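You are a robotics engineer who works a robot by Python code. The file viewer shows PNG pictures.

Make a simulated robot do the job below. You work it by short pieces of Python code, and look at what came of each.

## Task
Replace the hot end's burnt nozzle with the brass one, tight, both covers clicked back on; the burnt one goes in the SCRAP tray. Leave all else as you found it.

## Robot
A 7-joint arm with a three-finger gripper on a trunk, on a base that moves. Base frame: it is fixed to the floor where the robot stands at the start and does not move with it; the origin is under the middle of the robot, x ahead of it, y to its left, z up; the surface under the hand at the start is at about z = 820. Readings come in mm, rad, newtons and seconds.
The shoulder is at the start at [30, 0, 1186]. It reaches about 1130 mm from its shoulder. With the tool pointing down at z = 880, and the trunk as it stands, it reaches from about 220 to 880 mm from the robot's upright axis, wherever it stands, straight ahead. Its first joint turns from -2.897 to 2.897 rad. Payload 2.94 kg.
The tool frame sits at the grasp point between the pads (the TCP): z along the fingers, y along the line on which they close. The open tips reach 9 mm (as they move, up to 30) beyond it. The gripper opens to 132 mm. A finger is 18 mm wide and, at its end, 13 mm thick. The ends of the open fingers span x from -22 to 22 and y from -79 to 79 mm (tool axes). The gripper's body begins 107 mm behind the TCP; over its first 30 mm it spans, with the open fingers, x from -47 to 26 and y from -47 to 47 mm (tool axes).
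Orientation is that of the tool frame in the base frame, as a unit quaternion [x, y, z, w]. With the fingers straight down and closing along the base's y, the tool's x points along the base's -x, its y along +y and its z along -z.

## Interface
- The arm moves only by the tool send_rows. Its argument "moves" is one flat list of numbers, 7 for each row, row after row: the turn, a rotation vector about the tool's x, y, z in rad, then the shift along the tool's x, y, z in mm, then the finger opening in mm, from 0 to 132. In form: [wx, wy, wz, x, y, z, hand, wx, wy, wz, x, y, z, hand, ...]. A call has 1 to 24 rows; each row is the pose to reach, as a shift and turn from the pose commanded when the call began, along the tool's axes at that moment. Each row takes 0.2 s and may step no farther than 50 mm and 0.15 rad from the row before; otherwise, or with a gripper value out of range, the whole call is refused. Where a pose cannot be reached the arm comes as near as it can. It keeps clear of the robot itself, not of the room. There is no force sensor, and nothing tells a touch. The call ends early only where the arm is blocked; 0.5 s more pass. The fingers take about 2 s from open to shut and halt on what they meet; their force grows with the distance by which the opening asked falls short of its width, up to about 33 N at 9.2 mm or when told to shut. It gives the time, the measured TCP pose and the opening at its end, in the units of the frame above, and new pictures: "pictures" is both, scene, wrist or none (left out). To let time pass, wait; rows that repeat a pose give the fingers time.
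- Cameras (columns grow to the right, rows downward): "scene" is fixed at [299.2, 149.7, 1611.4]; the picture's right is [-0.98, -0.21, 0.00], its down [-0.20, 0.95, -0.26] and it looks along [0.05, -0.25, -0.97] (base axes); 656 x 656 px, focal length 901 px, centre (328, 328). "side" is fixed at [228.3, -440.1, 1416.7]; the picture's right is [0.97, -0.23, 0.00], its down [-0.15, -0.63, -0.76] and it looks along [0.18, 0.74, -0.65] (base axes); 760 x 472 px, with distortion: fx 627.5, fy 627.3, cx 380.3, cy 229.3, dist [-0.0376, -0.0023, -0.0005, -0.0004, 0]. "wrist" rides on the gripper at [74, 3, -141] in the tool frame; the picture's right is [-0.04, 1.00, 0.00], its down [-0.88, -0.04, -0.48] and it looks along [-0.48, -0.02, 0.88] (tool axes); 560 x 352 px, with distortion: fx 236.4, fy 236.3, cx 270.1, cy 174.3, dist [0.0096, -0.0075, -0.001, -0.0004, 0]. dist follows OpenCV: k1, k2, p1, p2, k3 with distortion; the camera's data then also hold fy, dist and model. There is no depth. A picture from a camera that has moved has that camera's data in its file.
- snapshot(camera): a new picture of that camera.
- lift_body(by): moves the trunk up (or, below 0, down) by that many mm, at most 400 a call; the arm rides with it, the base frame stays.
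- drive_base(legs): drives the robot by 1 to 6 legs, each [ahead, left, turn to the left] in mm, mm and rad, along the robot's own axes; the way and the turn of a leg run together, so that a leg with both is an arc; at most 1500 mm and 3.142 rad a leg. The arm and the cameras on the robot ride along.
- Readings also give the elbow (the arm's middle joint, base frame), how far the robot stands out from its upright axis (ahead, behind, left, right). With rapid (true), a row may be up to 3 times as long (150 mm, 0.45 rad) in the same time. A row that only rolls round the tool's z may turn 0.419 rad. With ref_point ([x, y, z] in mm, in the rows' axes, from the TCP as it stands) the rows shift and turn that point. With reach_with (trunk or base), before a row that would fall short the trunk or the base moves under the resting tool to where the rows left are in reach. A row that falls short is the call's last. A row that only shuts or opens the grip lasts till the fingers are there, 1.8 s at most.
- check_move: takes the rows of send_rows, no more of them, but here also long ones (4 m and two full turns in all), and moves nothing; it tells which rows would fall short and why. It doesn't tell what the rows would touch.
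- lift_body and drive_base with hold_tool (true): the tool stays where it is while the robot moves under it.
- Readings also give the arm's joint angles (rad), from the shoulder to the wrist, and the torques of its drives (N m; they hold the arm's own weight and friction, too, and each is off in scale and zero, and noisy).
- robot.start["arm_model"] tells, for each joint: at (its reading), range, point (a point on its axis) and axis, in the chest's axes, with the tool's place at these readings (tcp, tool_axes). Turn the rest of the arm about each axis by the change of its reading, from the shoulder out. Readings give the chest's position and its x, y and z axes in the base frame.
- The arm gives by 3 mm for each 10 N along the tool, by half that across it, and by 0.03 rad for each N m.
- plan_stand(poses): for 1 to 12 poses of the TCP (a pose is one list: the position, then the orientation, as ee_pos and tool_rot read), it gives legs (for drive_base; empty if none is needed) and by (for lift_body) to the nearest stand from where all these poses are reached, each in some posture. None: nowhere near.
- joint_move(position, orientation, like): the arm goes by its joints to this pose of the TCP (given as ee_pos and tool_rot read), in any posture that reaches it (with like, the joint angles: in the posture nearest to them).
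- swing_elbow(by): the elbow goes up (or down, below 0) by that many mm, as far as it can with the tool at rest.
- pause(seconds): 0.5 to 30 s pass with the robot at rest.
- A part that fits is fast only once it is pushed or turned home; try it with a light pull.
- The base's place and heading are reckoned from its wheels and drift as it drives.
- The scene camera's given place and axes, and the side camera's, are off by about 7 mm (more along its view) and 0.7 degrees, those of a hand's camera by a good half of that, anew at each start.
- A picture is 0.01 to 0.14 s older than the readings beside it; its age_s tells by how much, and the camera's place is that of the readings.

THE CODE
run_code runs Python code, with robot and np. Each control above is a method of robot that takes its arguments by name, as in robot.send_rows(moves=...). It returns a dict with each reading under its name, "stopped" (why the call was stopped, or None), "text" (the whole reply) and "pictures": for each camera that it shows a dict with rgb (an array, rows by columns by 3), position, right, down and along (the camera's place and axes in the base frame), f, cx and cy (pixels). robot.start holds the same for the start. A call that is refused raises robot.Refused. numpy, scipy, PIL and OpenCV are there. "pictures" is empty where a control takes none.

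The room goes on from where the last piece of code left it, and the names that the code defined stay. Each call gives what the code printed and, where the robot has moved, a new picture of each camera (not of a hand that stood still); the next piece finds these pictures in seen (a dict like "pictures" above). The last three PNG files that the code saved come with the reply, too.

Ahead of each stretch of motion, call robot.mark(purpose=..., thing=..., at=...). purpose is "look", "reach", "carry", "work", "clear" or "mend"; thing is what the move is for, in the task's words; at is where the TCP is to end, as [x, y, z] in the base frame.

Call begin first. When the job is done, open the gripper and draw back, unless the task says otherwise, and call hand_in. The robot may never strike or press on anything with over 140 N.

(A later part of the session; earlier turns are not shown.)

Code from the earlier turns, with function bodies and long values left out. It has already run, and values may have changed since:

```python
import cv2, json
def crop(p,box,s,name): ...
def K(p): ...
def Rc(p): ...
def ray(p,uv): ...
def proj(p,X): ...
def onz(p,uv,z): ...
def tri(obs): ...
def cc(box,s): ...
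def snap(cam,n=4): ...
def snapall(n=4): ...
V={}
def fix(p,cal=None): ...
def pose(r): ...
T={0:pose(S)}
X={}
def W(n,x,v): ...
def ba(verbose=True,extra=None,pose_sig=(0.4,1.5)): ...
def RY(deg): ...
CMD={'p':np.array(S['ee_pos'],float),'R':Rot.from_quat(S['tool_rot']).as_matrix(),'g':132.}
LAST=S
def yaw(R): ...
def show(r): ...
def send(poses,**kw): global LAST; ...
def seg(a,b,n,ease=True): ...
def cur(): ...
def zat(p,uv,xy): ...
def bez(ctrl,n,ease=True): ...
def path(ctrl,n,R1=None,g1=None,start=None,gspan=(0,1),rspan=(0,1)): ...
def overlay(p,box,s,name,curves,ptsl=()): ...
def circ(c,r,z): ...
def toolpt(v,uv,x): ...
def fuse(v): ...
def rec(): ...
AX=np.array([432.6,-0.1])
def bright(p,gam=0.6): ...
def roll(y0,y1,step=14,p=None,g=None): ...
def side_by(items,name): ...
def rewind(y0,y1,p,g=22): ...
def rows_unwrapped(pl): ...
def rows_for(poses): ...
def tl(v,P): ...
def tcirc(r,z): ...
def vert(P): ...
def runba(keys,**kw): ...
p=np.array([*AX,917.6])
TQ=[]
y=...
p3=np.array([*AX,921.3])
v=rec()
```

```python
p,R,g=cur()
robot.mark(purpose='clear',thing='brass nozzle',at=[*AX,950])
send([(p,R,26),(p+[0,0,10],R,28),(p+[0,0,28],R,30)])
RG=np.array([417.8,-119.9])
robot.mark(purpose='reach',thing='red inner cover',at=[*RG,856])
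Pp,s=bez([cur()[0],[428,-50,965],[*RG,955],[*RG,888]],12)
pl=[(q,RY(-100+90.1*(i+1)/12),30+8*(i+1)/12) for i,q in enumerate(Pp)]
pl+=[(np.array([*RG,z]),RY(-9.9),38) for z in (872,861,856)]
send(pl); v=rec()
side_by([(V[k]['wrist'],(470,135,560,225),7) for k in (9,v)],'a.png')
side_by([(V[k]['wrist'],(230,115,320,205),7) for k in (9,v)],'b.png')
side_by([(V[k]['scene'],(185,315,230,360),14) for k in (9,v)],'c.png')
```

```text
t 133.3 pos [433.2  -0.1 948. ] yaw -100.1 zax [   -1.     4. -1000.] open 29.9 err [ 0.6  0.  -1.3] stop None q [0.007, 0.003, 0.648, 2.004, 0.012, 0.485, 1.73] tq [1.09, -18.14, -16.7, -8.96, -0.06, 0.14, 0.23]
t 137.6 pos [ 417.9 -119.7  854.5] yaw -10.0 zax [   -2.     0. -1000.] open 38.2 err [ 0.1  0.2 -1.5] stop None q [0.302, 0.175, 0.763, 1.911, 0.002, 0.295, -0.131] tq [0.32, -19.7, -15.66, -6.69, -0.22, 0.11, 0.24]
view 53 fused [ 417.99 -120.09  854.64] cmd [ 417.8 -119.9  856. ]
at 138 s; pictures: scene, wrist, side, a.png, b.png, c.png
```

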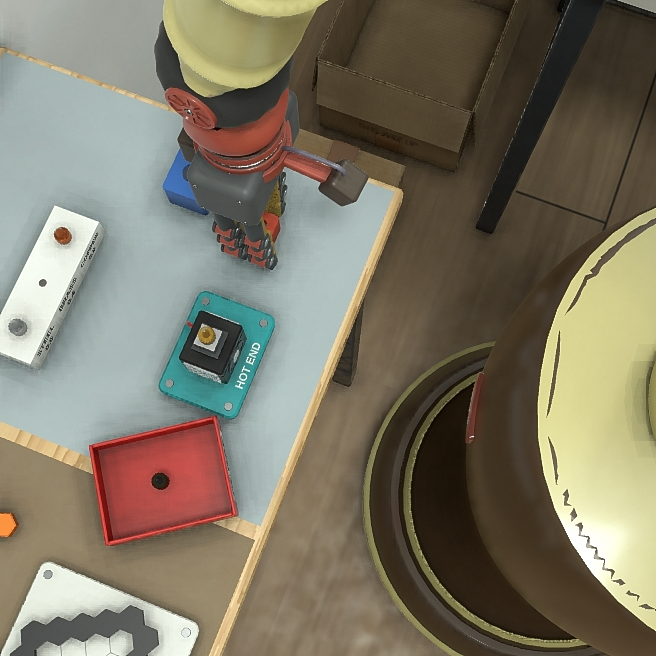

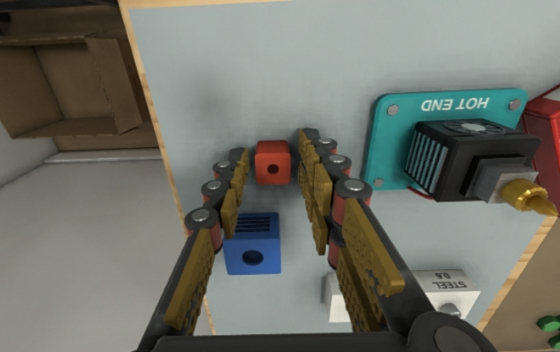

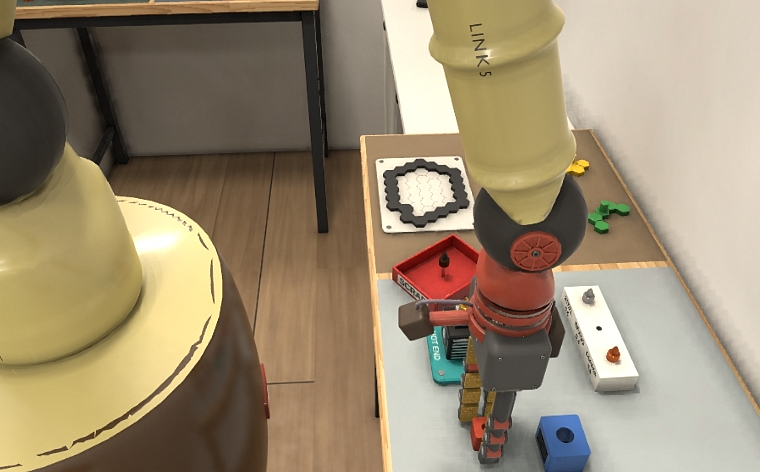

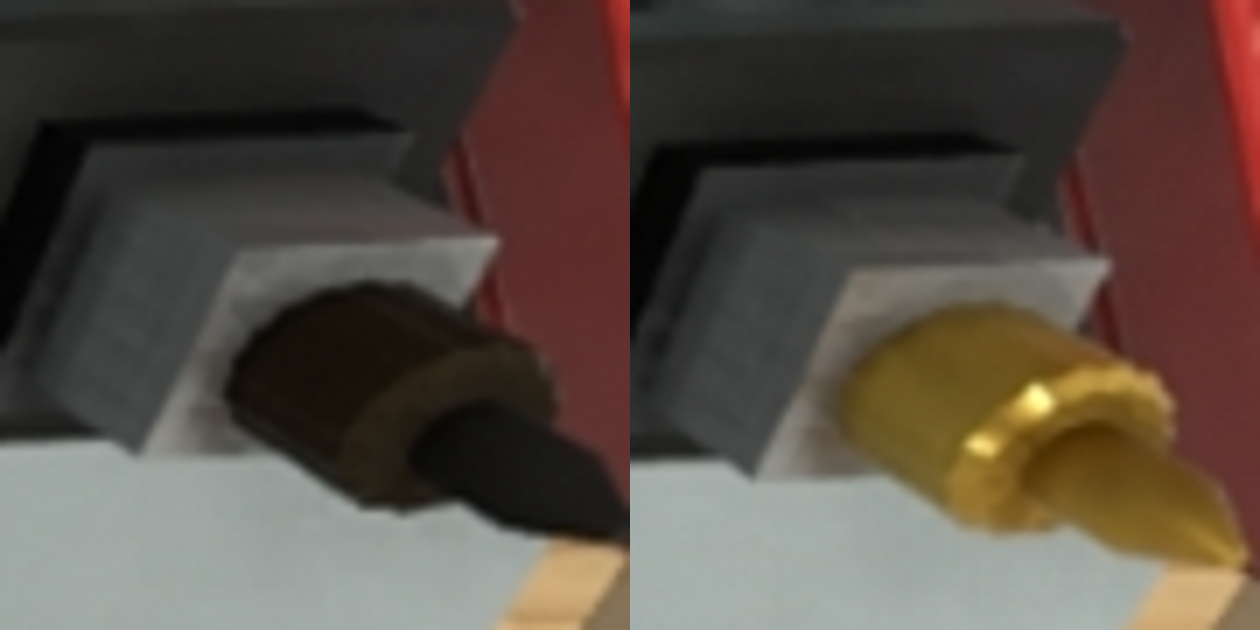

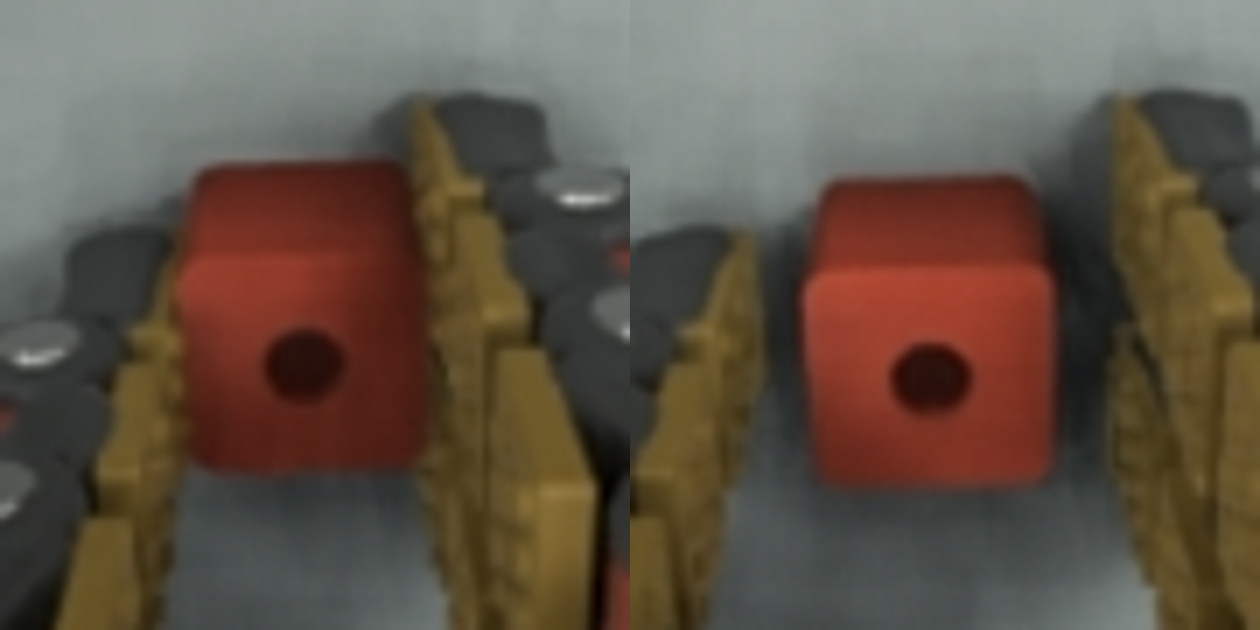

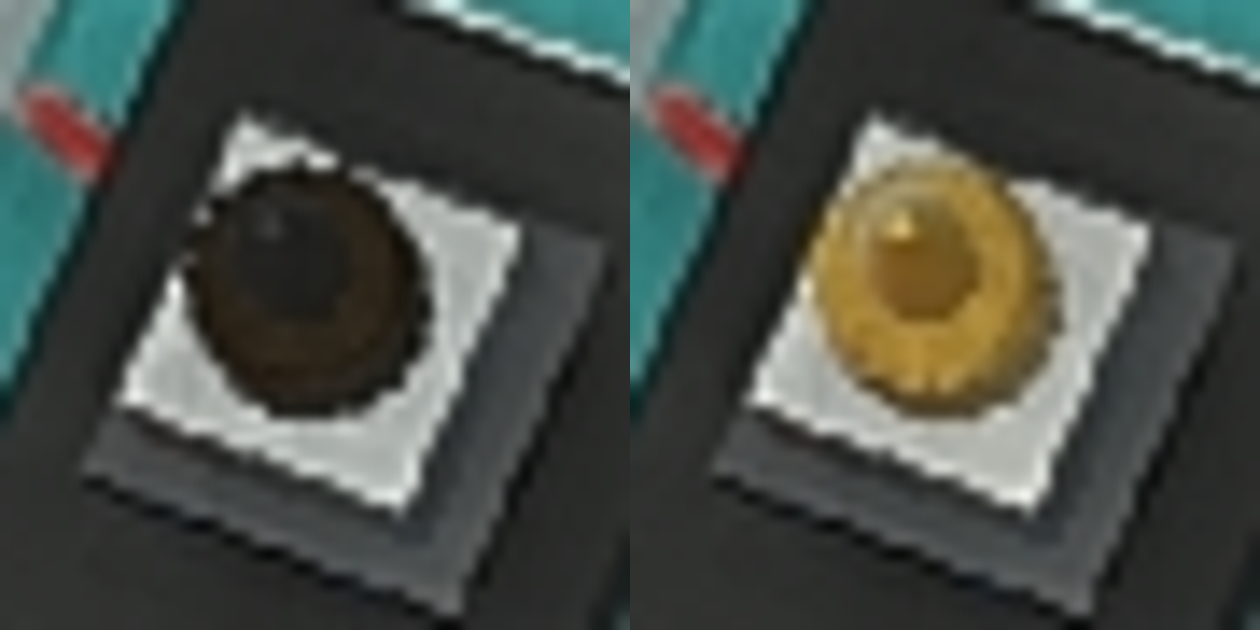

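```python
p,R,g=cur()
send([(p,R,29),(p,R,10)]); v=rec(); vr=v
robot.mark(purpose='carry',thing='red inner cover',at=[*AX,951])
RX=AX+[0.1,0.8]
pl=path([p+[0,0,95],[424,-75,975],[*RX,985],[*RX,951]],10)
send(pl); v=rec()
side_by([(V[k]['wrist'],(230,100,320,200),7) for k in (8,v)],'a.png')
side_by([(V[k]['side'],(430,255,505,350),8) for k in (8,v)],'b.png')
side_by([(V[k]['scene'],(170,290,250,380),8) for k in (8,v)],'c.png')
```

```text
t 139.0 pos [ 417.6 -119.3  854.8] yaw -10.0 zax [   -4.     0. -1000.] open 24.3 err [-0.2  0.6 -1.2] stop None q [0.3, 0.175, 0.761, 1.911, 0.0, 0.297, -0.127] tq [0.47, -19.48, -15.59, -7.2, -0.12, 0.1, 0.26]
view 54 fused [ 417.67 -119.72  854.75] cmd [ 417.8 -119.9  856. ]
t 142.2 pos [432.5   0.6 949. ] yaw -10.0 zax [   -4.     0. -1000.] open 24.3 err [-0.2 -0.1 -2. ] stop None q [0.002, -0.002, 0.653, 1.998, 0.002, 0.494, 0.169] tq [0.5, -16.68, -16.7, -9.66, -0.25, 0.02, 0.2]
view 55 fused [432.71   0.65 949.35] cmd [432.7   0.7 951. ]
at 142 s; pictures: scene, wrist, side, a.png, b.png, c.png
```

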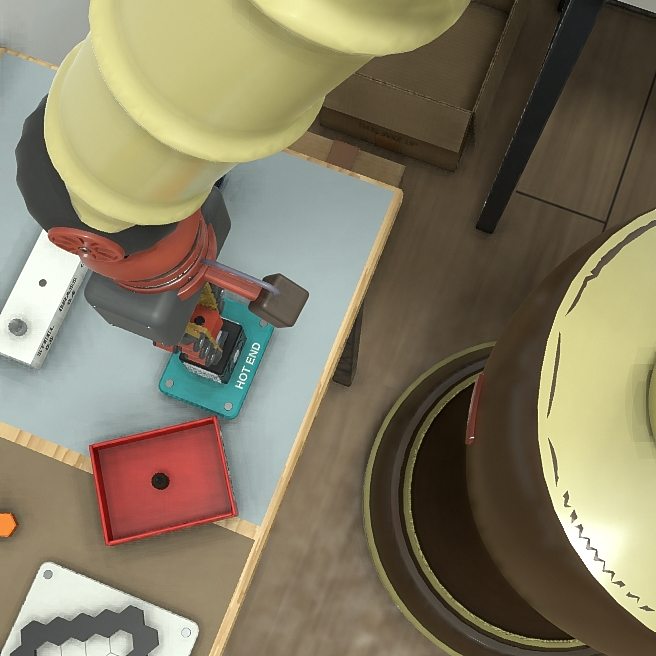

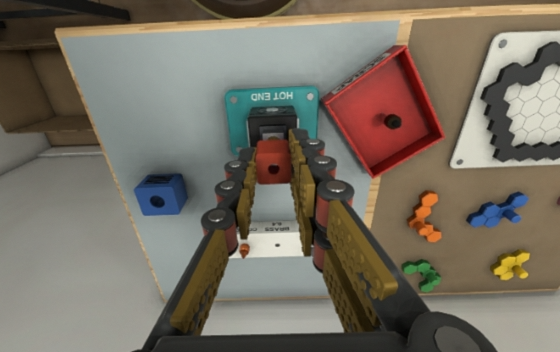

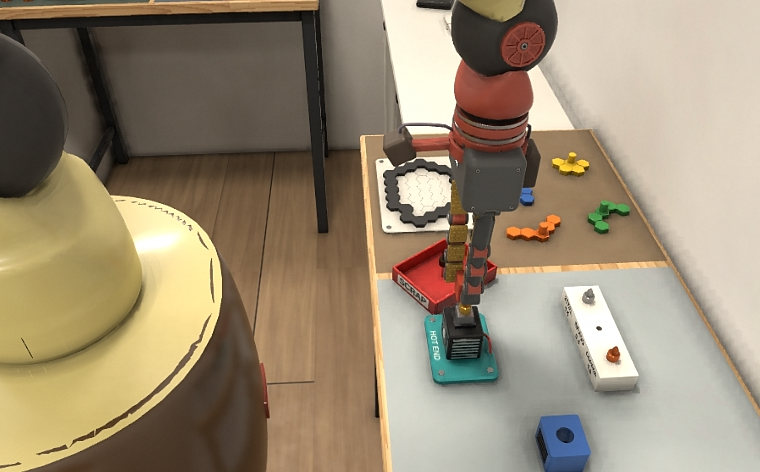

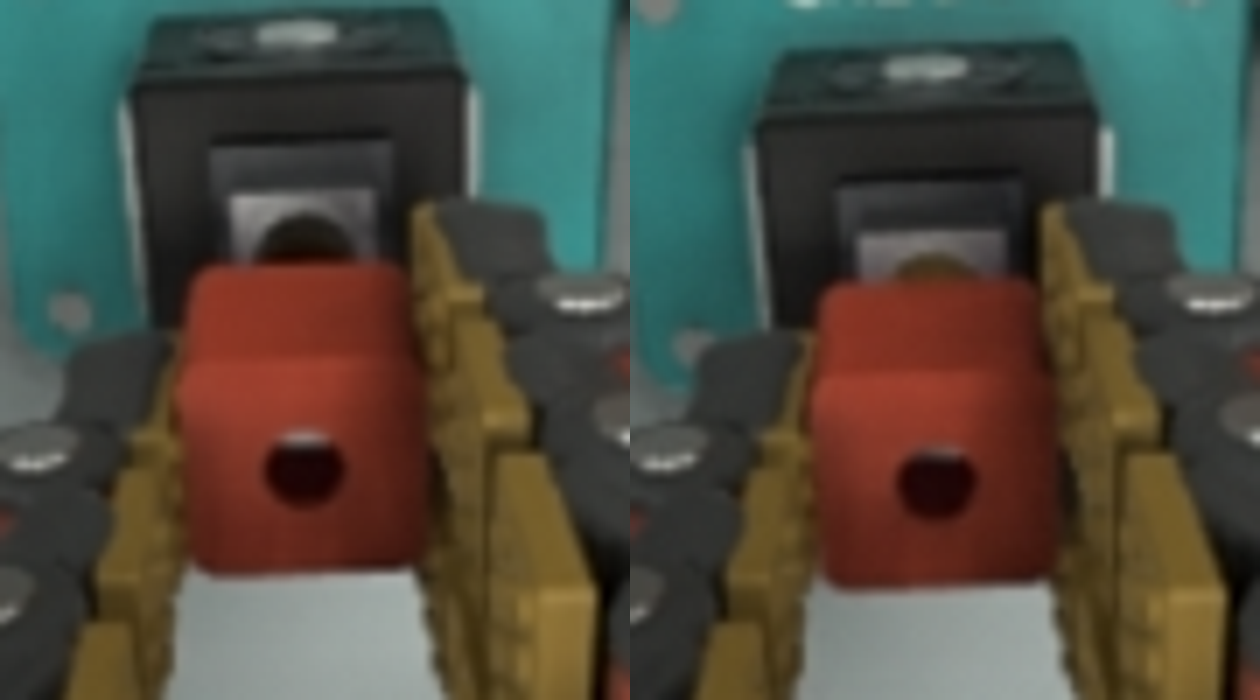

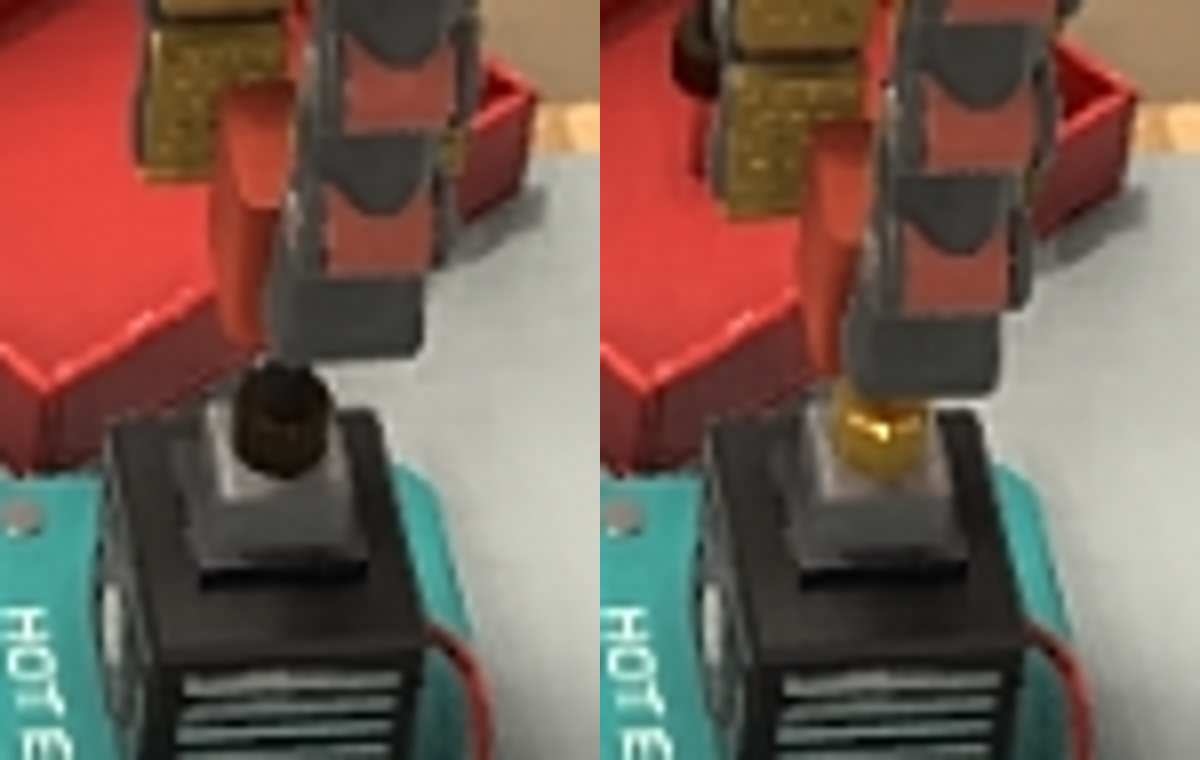

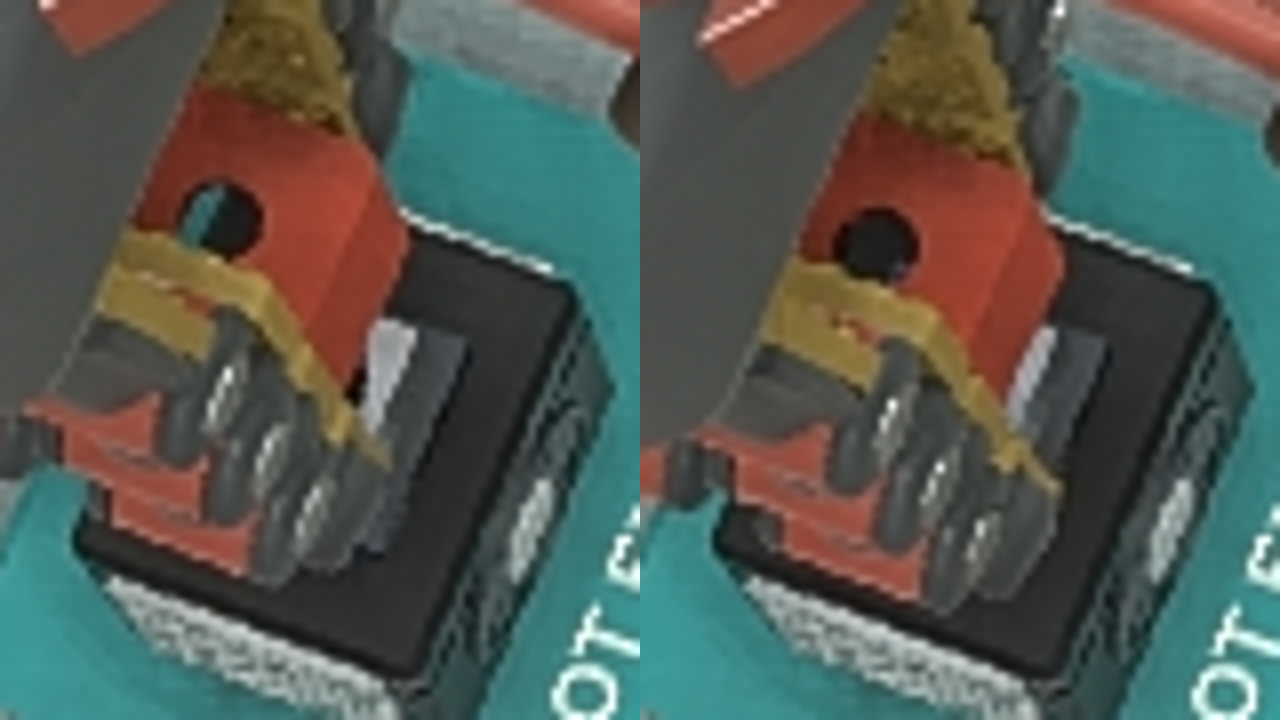

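```python
a=cc((230,100),7);c=cc((170,290),8)
w,s_=fix(V[55]['wrist']),fix(V[55]['scene'])
print(tri([(w,a(306,481)),(s_,c(237,248))]),X['bore'],X['r_hole'])
zt=T[55][0][2]-(854.75-845)
print(onz(w,a(306,481),zt),onz(s_,c(237,248),zt))
print('block corners',onz(w,a(858-630,232),887.3),X['h_nr'],onz(w,a(1004-630,226),887.3),X['h_nl'])
```

```text
(array([431.94,  -0.06, 939.74]), [array([-0.3,  0.3]), array([0.1, 0.4])]) [432.96   0.03 887.17] [432.89  -0.39 901.38]
[431.85   0.2  939.6 ] [432.11  -0.37 939.6 ]
block corners [422.01  -6.96 887.3 ] [422.35  -7.85 887.47] [425.08  10.82 887.3 ] [425.51  10.37 887.21]
at 142 s; pictures: none, as the robot has not moved
```

```python
RX=RX+[0.8,0.4]
robot.mark(purpose='work',thing='red inner cover',at=[*RX,911.5])
send([(np.array([*RX,z]),RY(-9.9),10) for z in (944,936,929,924,920,917)]); v=rec()
if T[v][0][2]<918:
    send([(np.array([*RX,z]),RY(-9.9),10) for z in (913.5,910,906.5)]); v=rec()
side_by([(V[k]['wrist'],(230,100,320,200),7) for k in (7,v)],'a.png')
side_by([(V[k]['side'],(430,275,505,350),8) for k in (7,v)],'b.png')
```

```text
t 143.9 pos [433.4   1.  917.6] yaw -9.9 zax [   -6.    -3. -1000.] open 24.3 err [-0.1 -0.1  0.6] stop None q [-0.002, 0.054, 0.691, 1.974, -0.003, 0.426, 0.178] tq [0.94, -17.65, -16.57, -9.1, 0.14, 0.01, 0.35]
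view 56 fused [433.53   0.86 918.1 ] cmd [433.5   1.1 917. ]
at 144 s; pictures: scene, wrist, side, a.png, b.png
```

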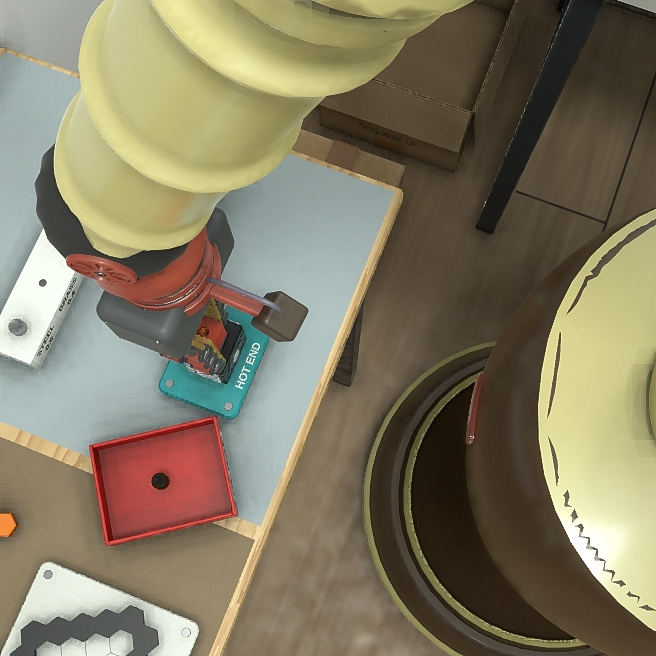

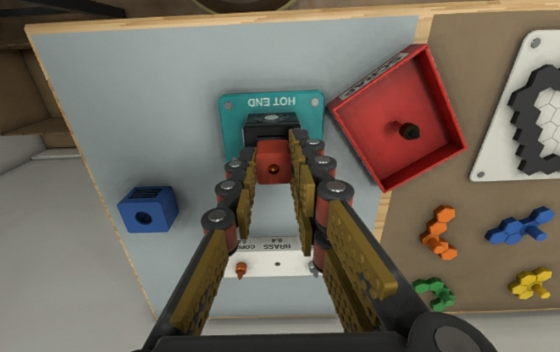

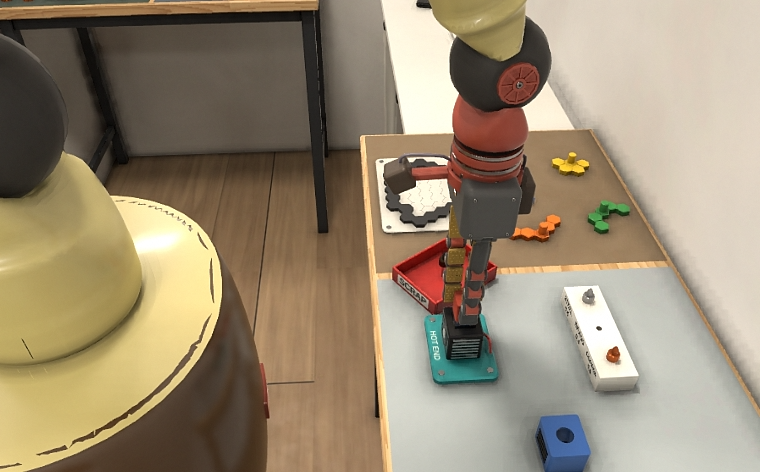

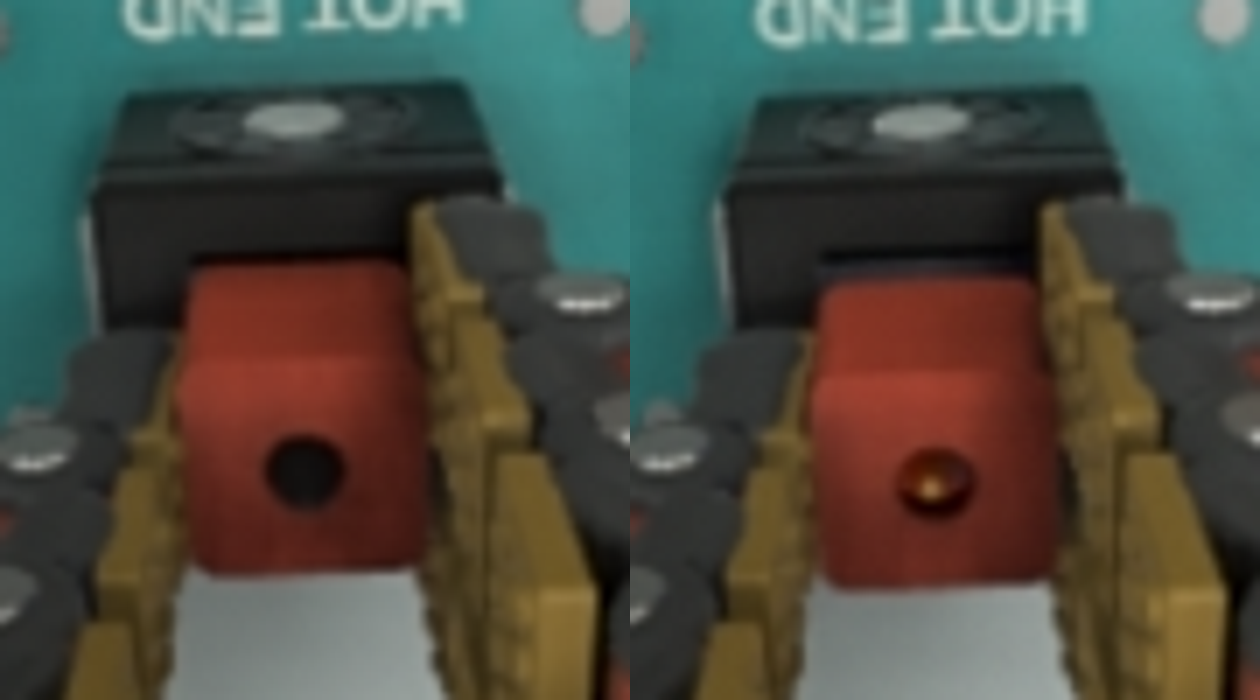

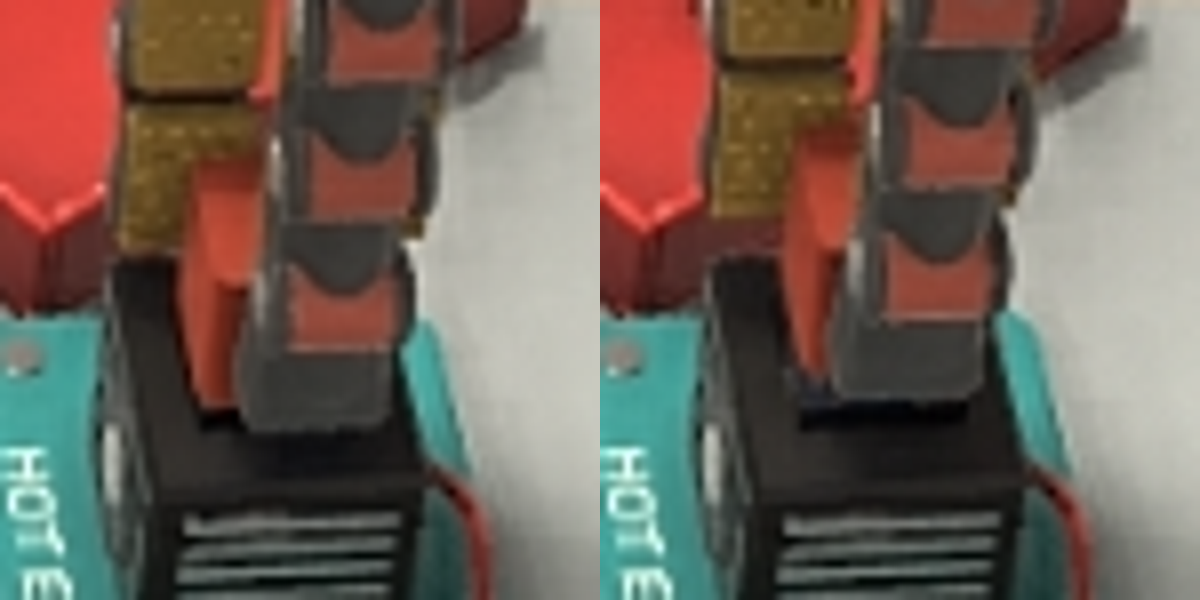

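```python
RX=RX+[-0.2,-0.2]
send([(np.array([*RX,z]),RY(-9.9),10) for z in (914,911,908.5,906.5)]); v=rec()
side_by([(V[k]['wrist'],(230,100,320,200),7) for k in (7,v)],'a.png')
side_by([(V[k]['side'],(430,275,505,350),8) for k in (7,v)],'b.png')
```

```text
t 144.8 pos [434.4   1.2 912.4] yaw -9.9 zax [   -4.     2. -1000.] open 24.3 err [1.1 0.3 5.9] stop None q [0.002, 0.07, 0.7, 1.965, 0.003, 0.412, 0.168] tq [-0.26, -12.25, -13.33, -8.61, 0.02, -1.16, 0.35]
view 57 fused [433.65   0.81 912.42] cmd [433.3   0.9 906.5]
at 145 s; pictures: scene, wrist, side, a.png, b.png
```

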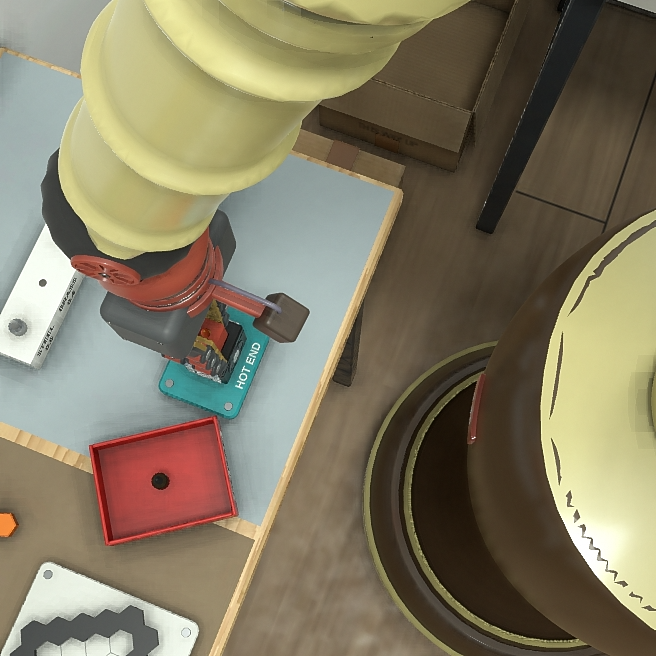

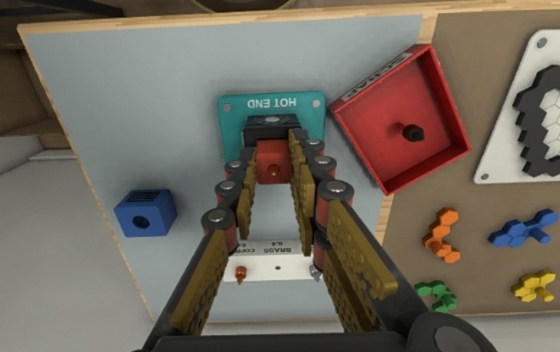

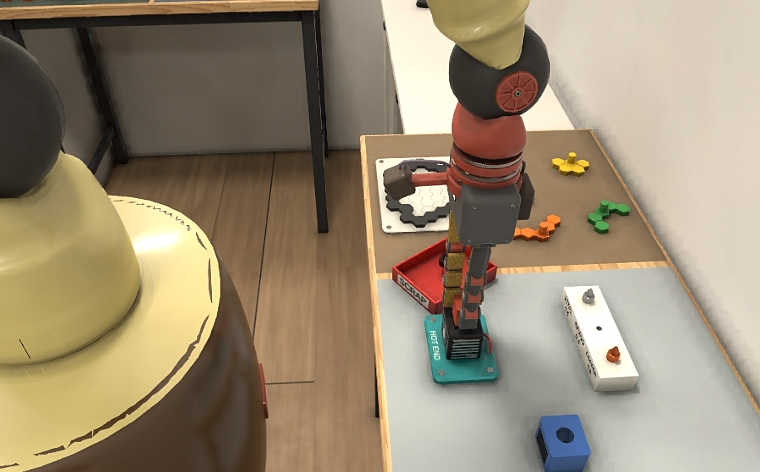

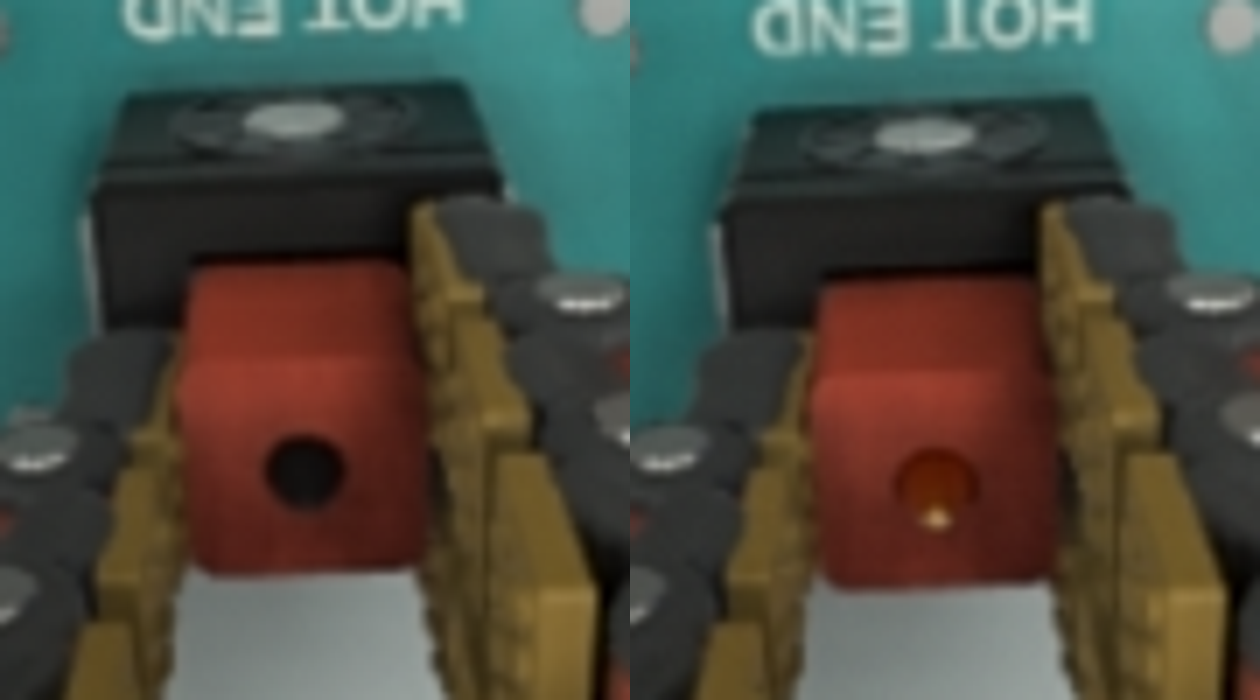

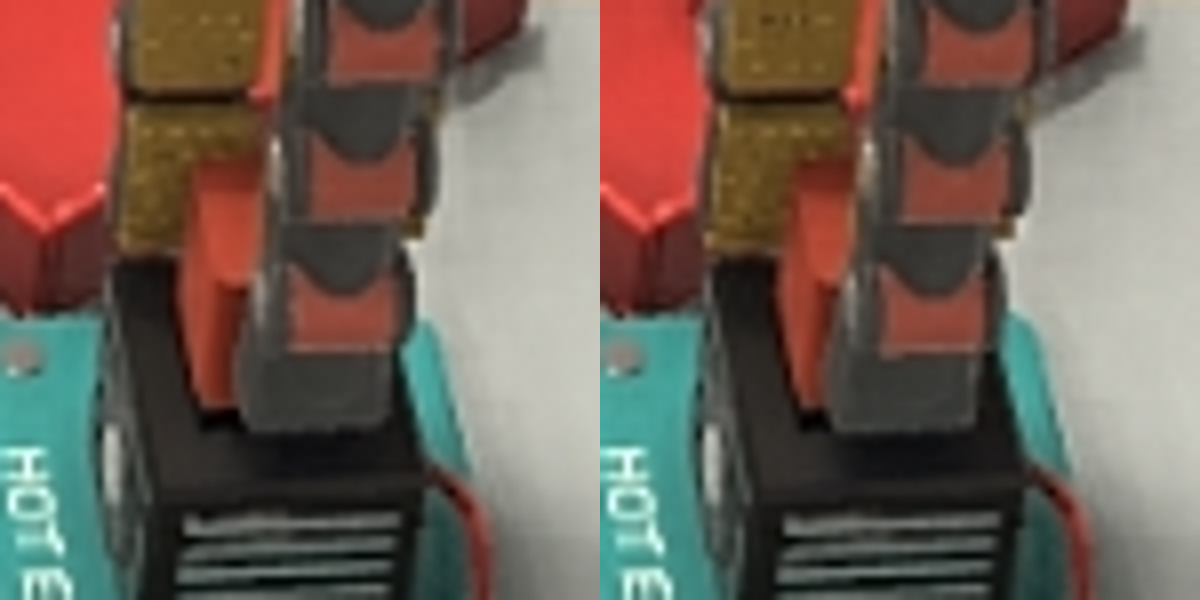

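```python
send([(np.array([*RX,z]),RY(-9.9),10) for z in (911,914.8)]); v=rec()
side_by([(V[k]['wrist'],(230,100,320,200),7) for k in (v-1,v)],'a.png')
side_by([(V[k]['side'],(430,275,505,350),8) for k in (v-1,v)],'b.png')
def shift(p,q,box):
    g=lambda z: cv2.cvtColor(z['rgb'],cv2.COLOR_RGB2GRAY).astype(np.float32)[box[1]:box[3],box[0]:box[2]]
    M=np.eye(2,3,dtype=np.float32)
    cc_,M=cv2.findTransformECC(g(p),g(q),M,cv2.MOTION_TRANSLATION,(3,200,1e-6),None,1)
    return M[:,2],round(cc_,3)
print('hand in side',shift(V[v-1]['side'],V[v]['side'],(465,255,490,322)),'red in side',shift(V[v-1]['side'],V[v]['side'],(450,298,459,329)),'vs start',shift(V[7]['side'],V[v]['side'],(450,298,458,329)))
```

```text
t 145.4 pos [434.5   1.2 912.4] yaw -10.0 zax [   -6.     3. -1000.] open 24.3 err [ 1.2  0.3 -2.4] stop None q [0.002, 0.065, 0.7, 1.97, 0.003, 0.412, 0.169] tq [-0.64, -20.49, -19.05, -11.17, -0.12, 0.04, 0.28]
view 58 fused [433.69   0.8  912.48] cmd [433.3   0.9 914.8]
hand in side (array([0.06, 0.01], dtype=float32), 0.997) red in side (array([0.01, 0.01], dtype=float32), 0.998) vs start (array([0.02, 0.02], dtype=float32), 0.989)
at 145 s; pictures: scene, wrist, side, a.png, b.png
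```

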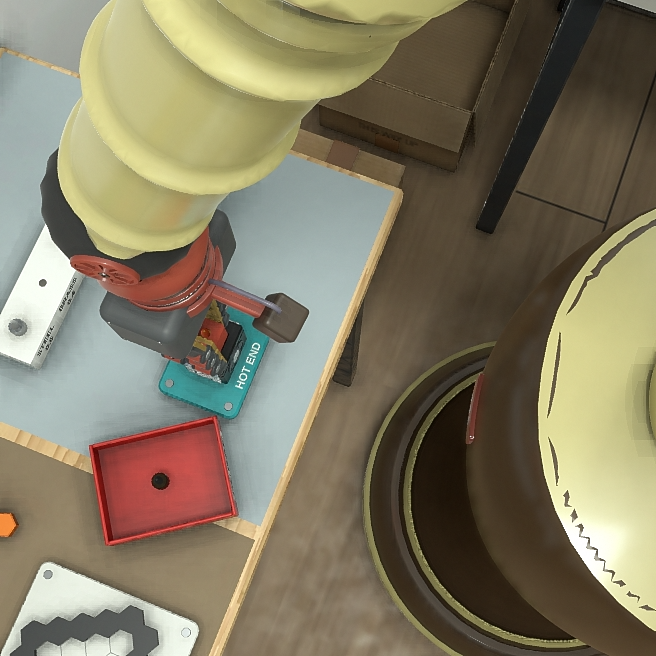

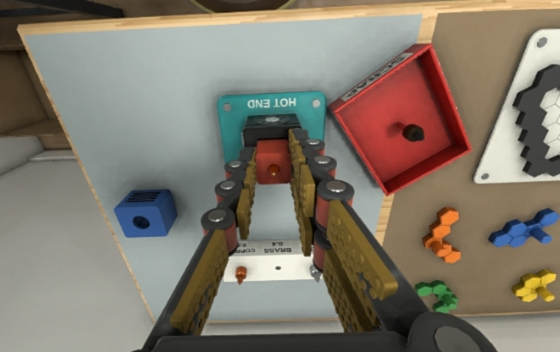

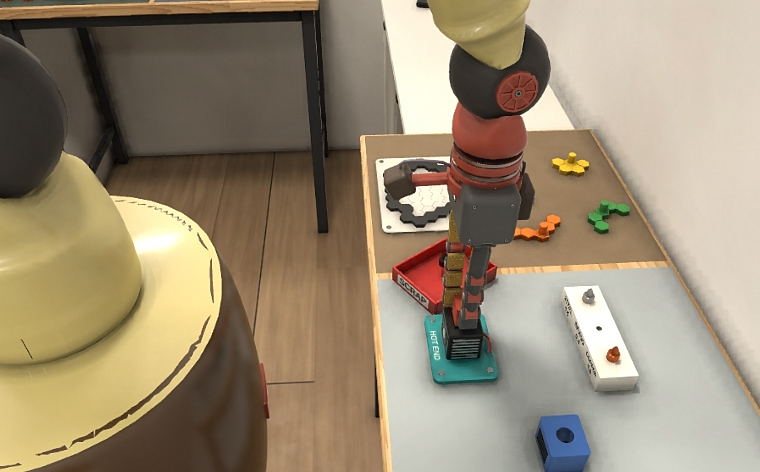

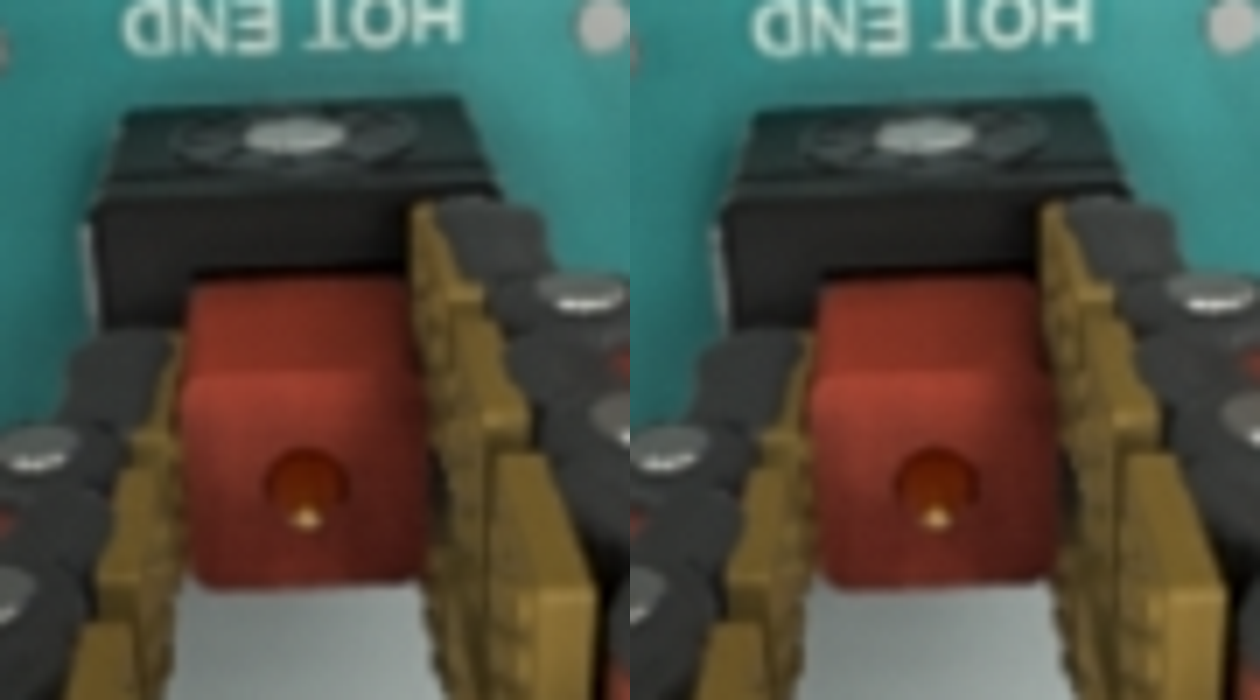

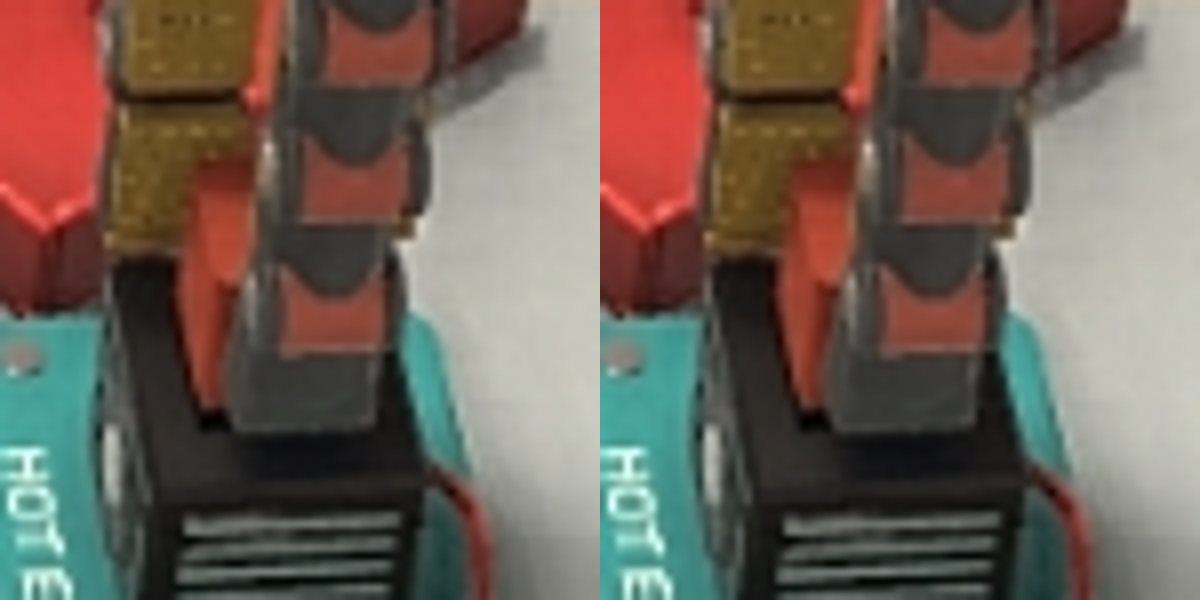

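```python
p=np.array([*RX,912.8]);R=RY(-9.9)
robot.mark(purpose='clear',thing='red inner cover',at=[*RX,950])
send([(p,R,10),(p,R,38),(p+[0,0,12],R,40),(p+[0,0,36],R,44)])
BG=np.array([489.3,-152.0])
robot.mark(purpose='reach',thing='blue outer cover',at=[*BG,858])
pl=path([[455,-70,965],[*BG,955],[*BG,893]],7,g1=60,gspan=(0,.8))+[(np.array([*BG,z]),R,60) for z in (876,864,858.7)]
send(pl); v=rec()
side_by([(V[k]['wrist'],(220,110,330,210),6) for k in (5,v)],'a.png')
side_by([(V[k]['side'],(440,280,490,335),12) for k in (5,v)],'b.png')
print(shift(V[5]['side'],V[v]['side'],(450,290,482,330)),shift(V[5]['scene'],V[v]['scene'],(183,310,232,362)))
```

```text
t 147.6 pos [433.4   1.4 948.4] yaw -9.8 zax [   -2.    -2. -1000.] open 43.9 err [ 0.1  0.5 -0.4] stop None q [-0.002, 0.0, 0.656, 1.997, -0.002, 0.485, 0.176] tq [0.37, -17.5, -16.86, -8.23, -0.1, 0.18, 0.3]
t 150.6 pos [ 490.4 -151.6  859.9] yaw -9.8 zax [   -2.     0. -1000.] open 59.4 err [1.1 0.4 1.2] stop None q [0.321, 0.297, 0.689, 1.738, 0.002, 0.415, -0.15] tq [0.71, -24.32, -18.3, -8.03, -0.07, 0.13, 0.33]
view 59 fused [ 489.73 -151.34  859.85] cmd [ 489.3 -152.   858.7]
(array([-0.03, -0.94], dtype=float32), 0.94) (array([-0.32,  0.13], dtype=float32), 0.946)
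at 151 s; pictures: scene, wrist, side, a.png, b.png
```

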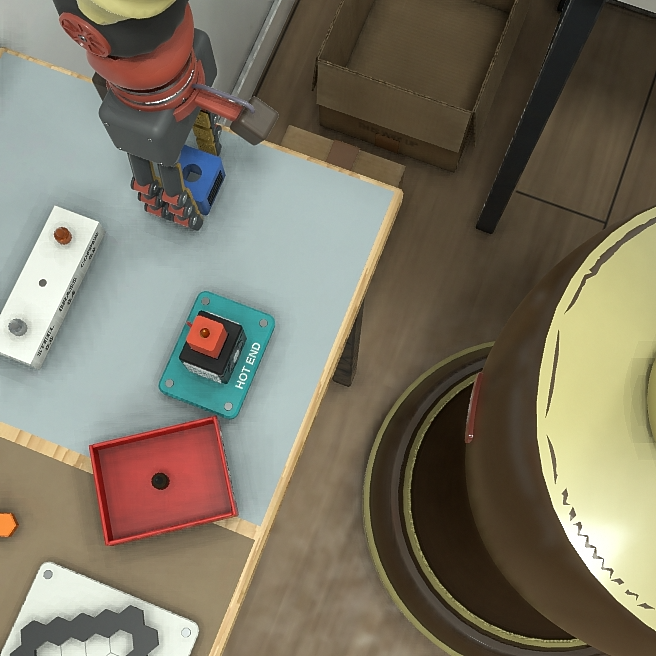

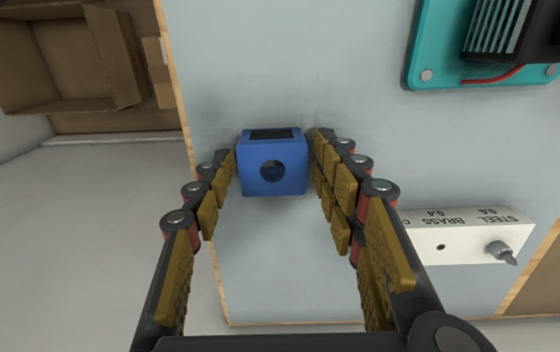

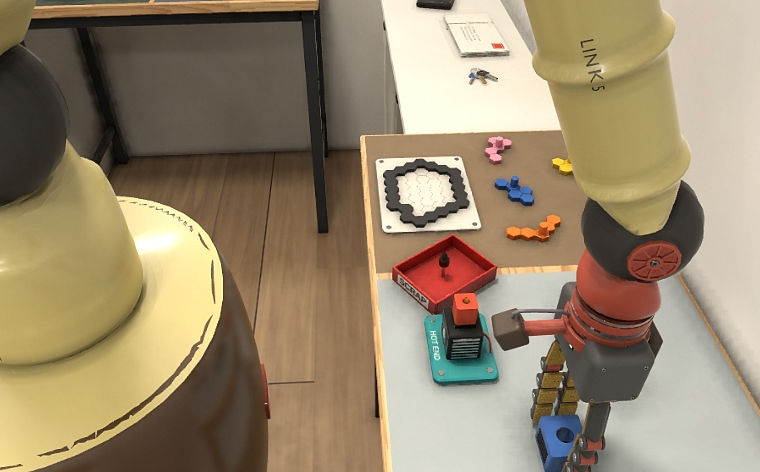

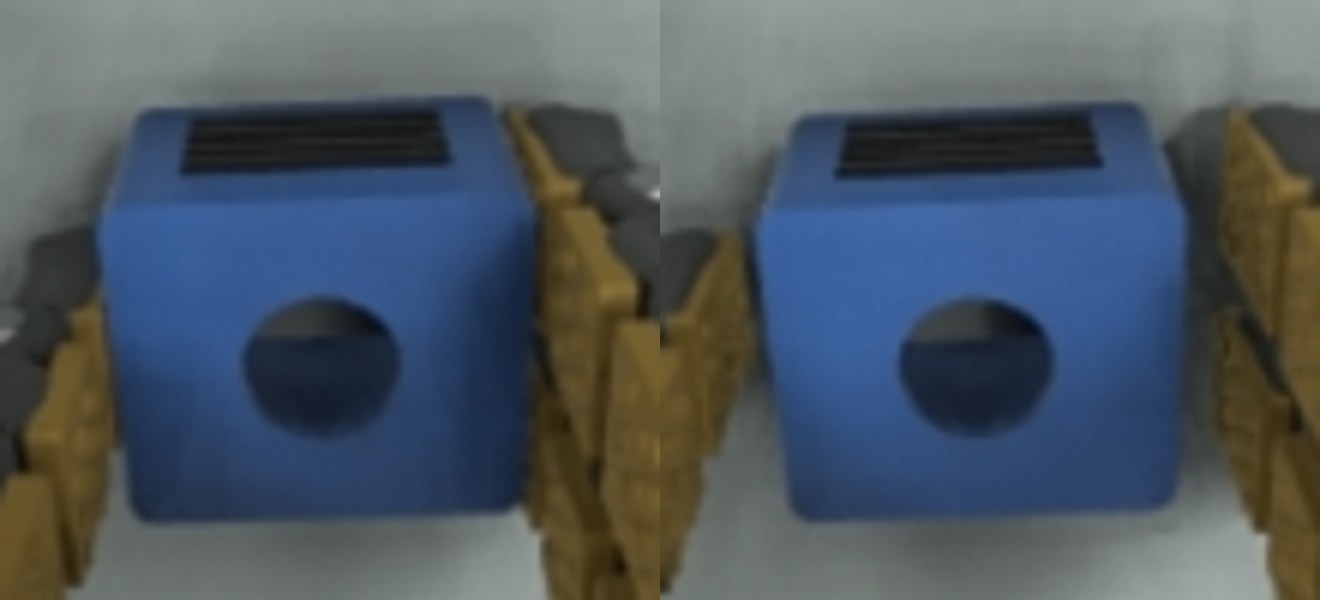

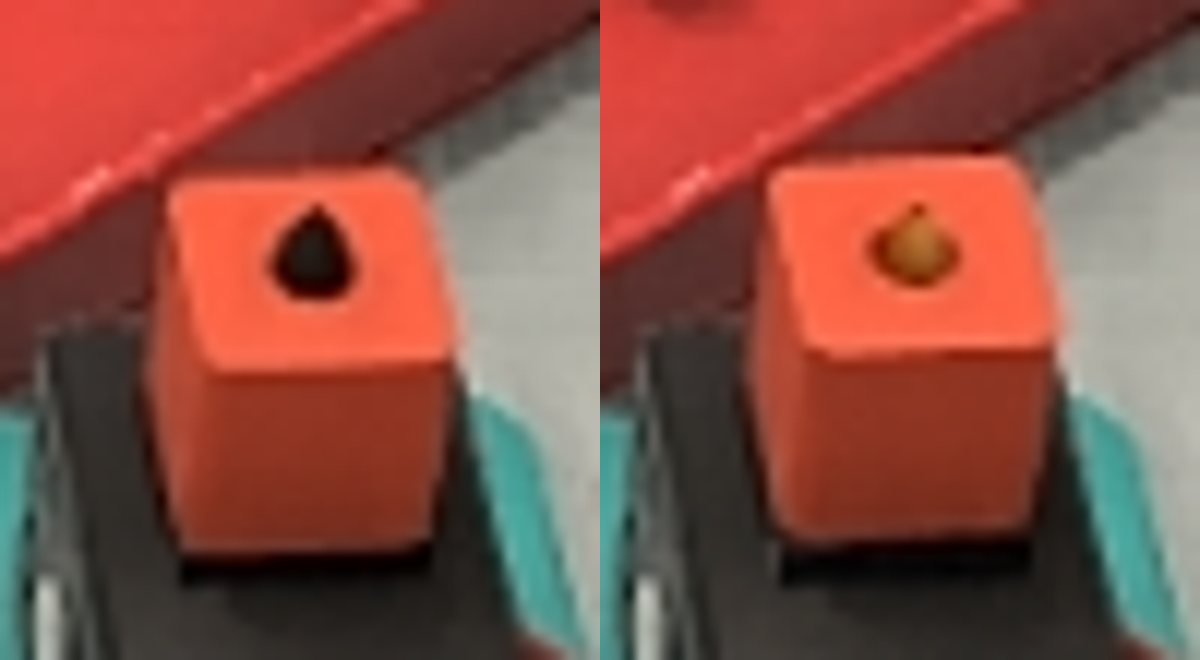

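```python
robot.mark(purpose='mend',thing='red inner cover',at=[*RX,914.3])
p,R,g=cur()
pl=[(p+[0,0,12],R,60),(p+[0,0,36],R,60)]
pl+=path([[*BG,965],[450,-40,975],[*RX,985],[*RX,942]],8,g1=38,start=pl[-1])+[(np.array([*RX,z]),R,38) for z in (928,918,914.3)]
send(pl); v=rec()
send([(CMD['p'],R,29),(CMD['p'],R,10)]); v=rec()
side_by([(V[k]['wrist'],(230,100,320,200),7) for k in (57,v)],'a.png')
side_by([(V[k]['side'],(430,275,505,350),8) for k in (57,v)],'b.png')
print('red vs start',shift(V[7]['side'],V[v]['side'],(450,298,458,329)))
```

```text
t 154.2 pos [434.6   1.2 914.7] yaw -9.9 zax [   -2.     2. -1000.] open 37.9 err [1.3 0.3 0.4] stop None q [0.002, 0.054, 0.705, 1.969, 0.007, 0.415, 0.166] tq [1.25, -17.42, -16.35, -8.89, 0.03, 0.2, 0.16]
view 60 fused [434.2    0.75 914.35] cmd [433.3   0.9 914.3]
t 155.6 pos [434.2   0.7 914.5] yaw -9.9 zax [   -6.     1. -1000.] open 23.9 err [ 0.9 -0.2  0.2] stop None q [0.002, 0.056, 0.703, 1.967, 0.003, 0.419, 0.169] tq [1.24, -16.96, -16.35, -9.22, -0.01, 0.04, 0.11]
view 61 fused [433.26   0.47 914.34] cmd [433.3   0.9 914.3]
red vs start (array([ 0.2 , -0.69], dtype=float32), 0.95)
at 156 s; pictures: scene, wrist, side, a.png, b.png
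```

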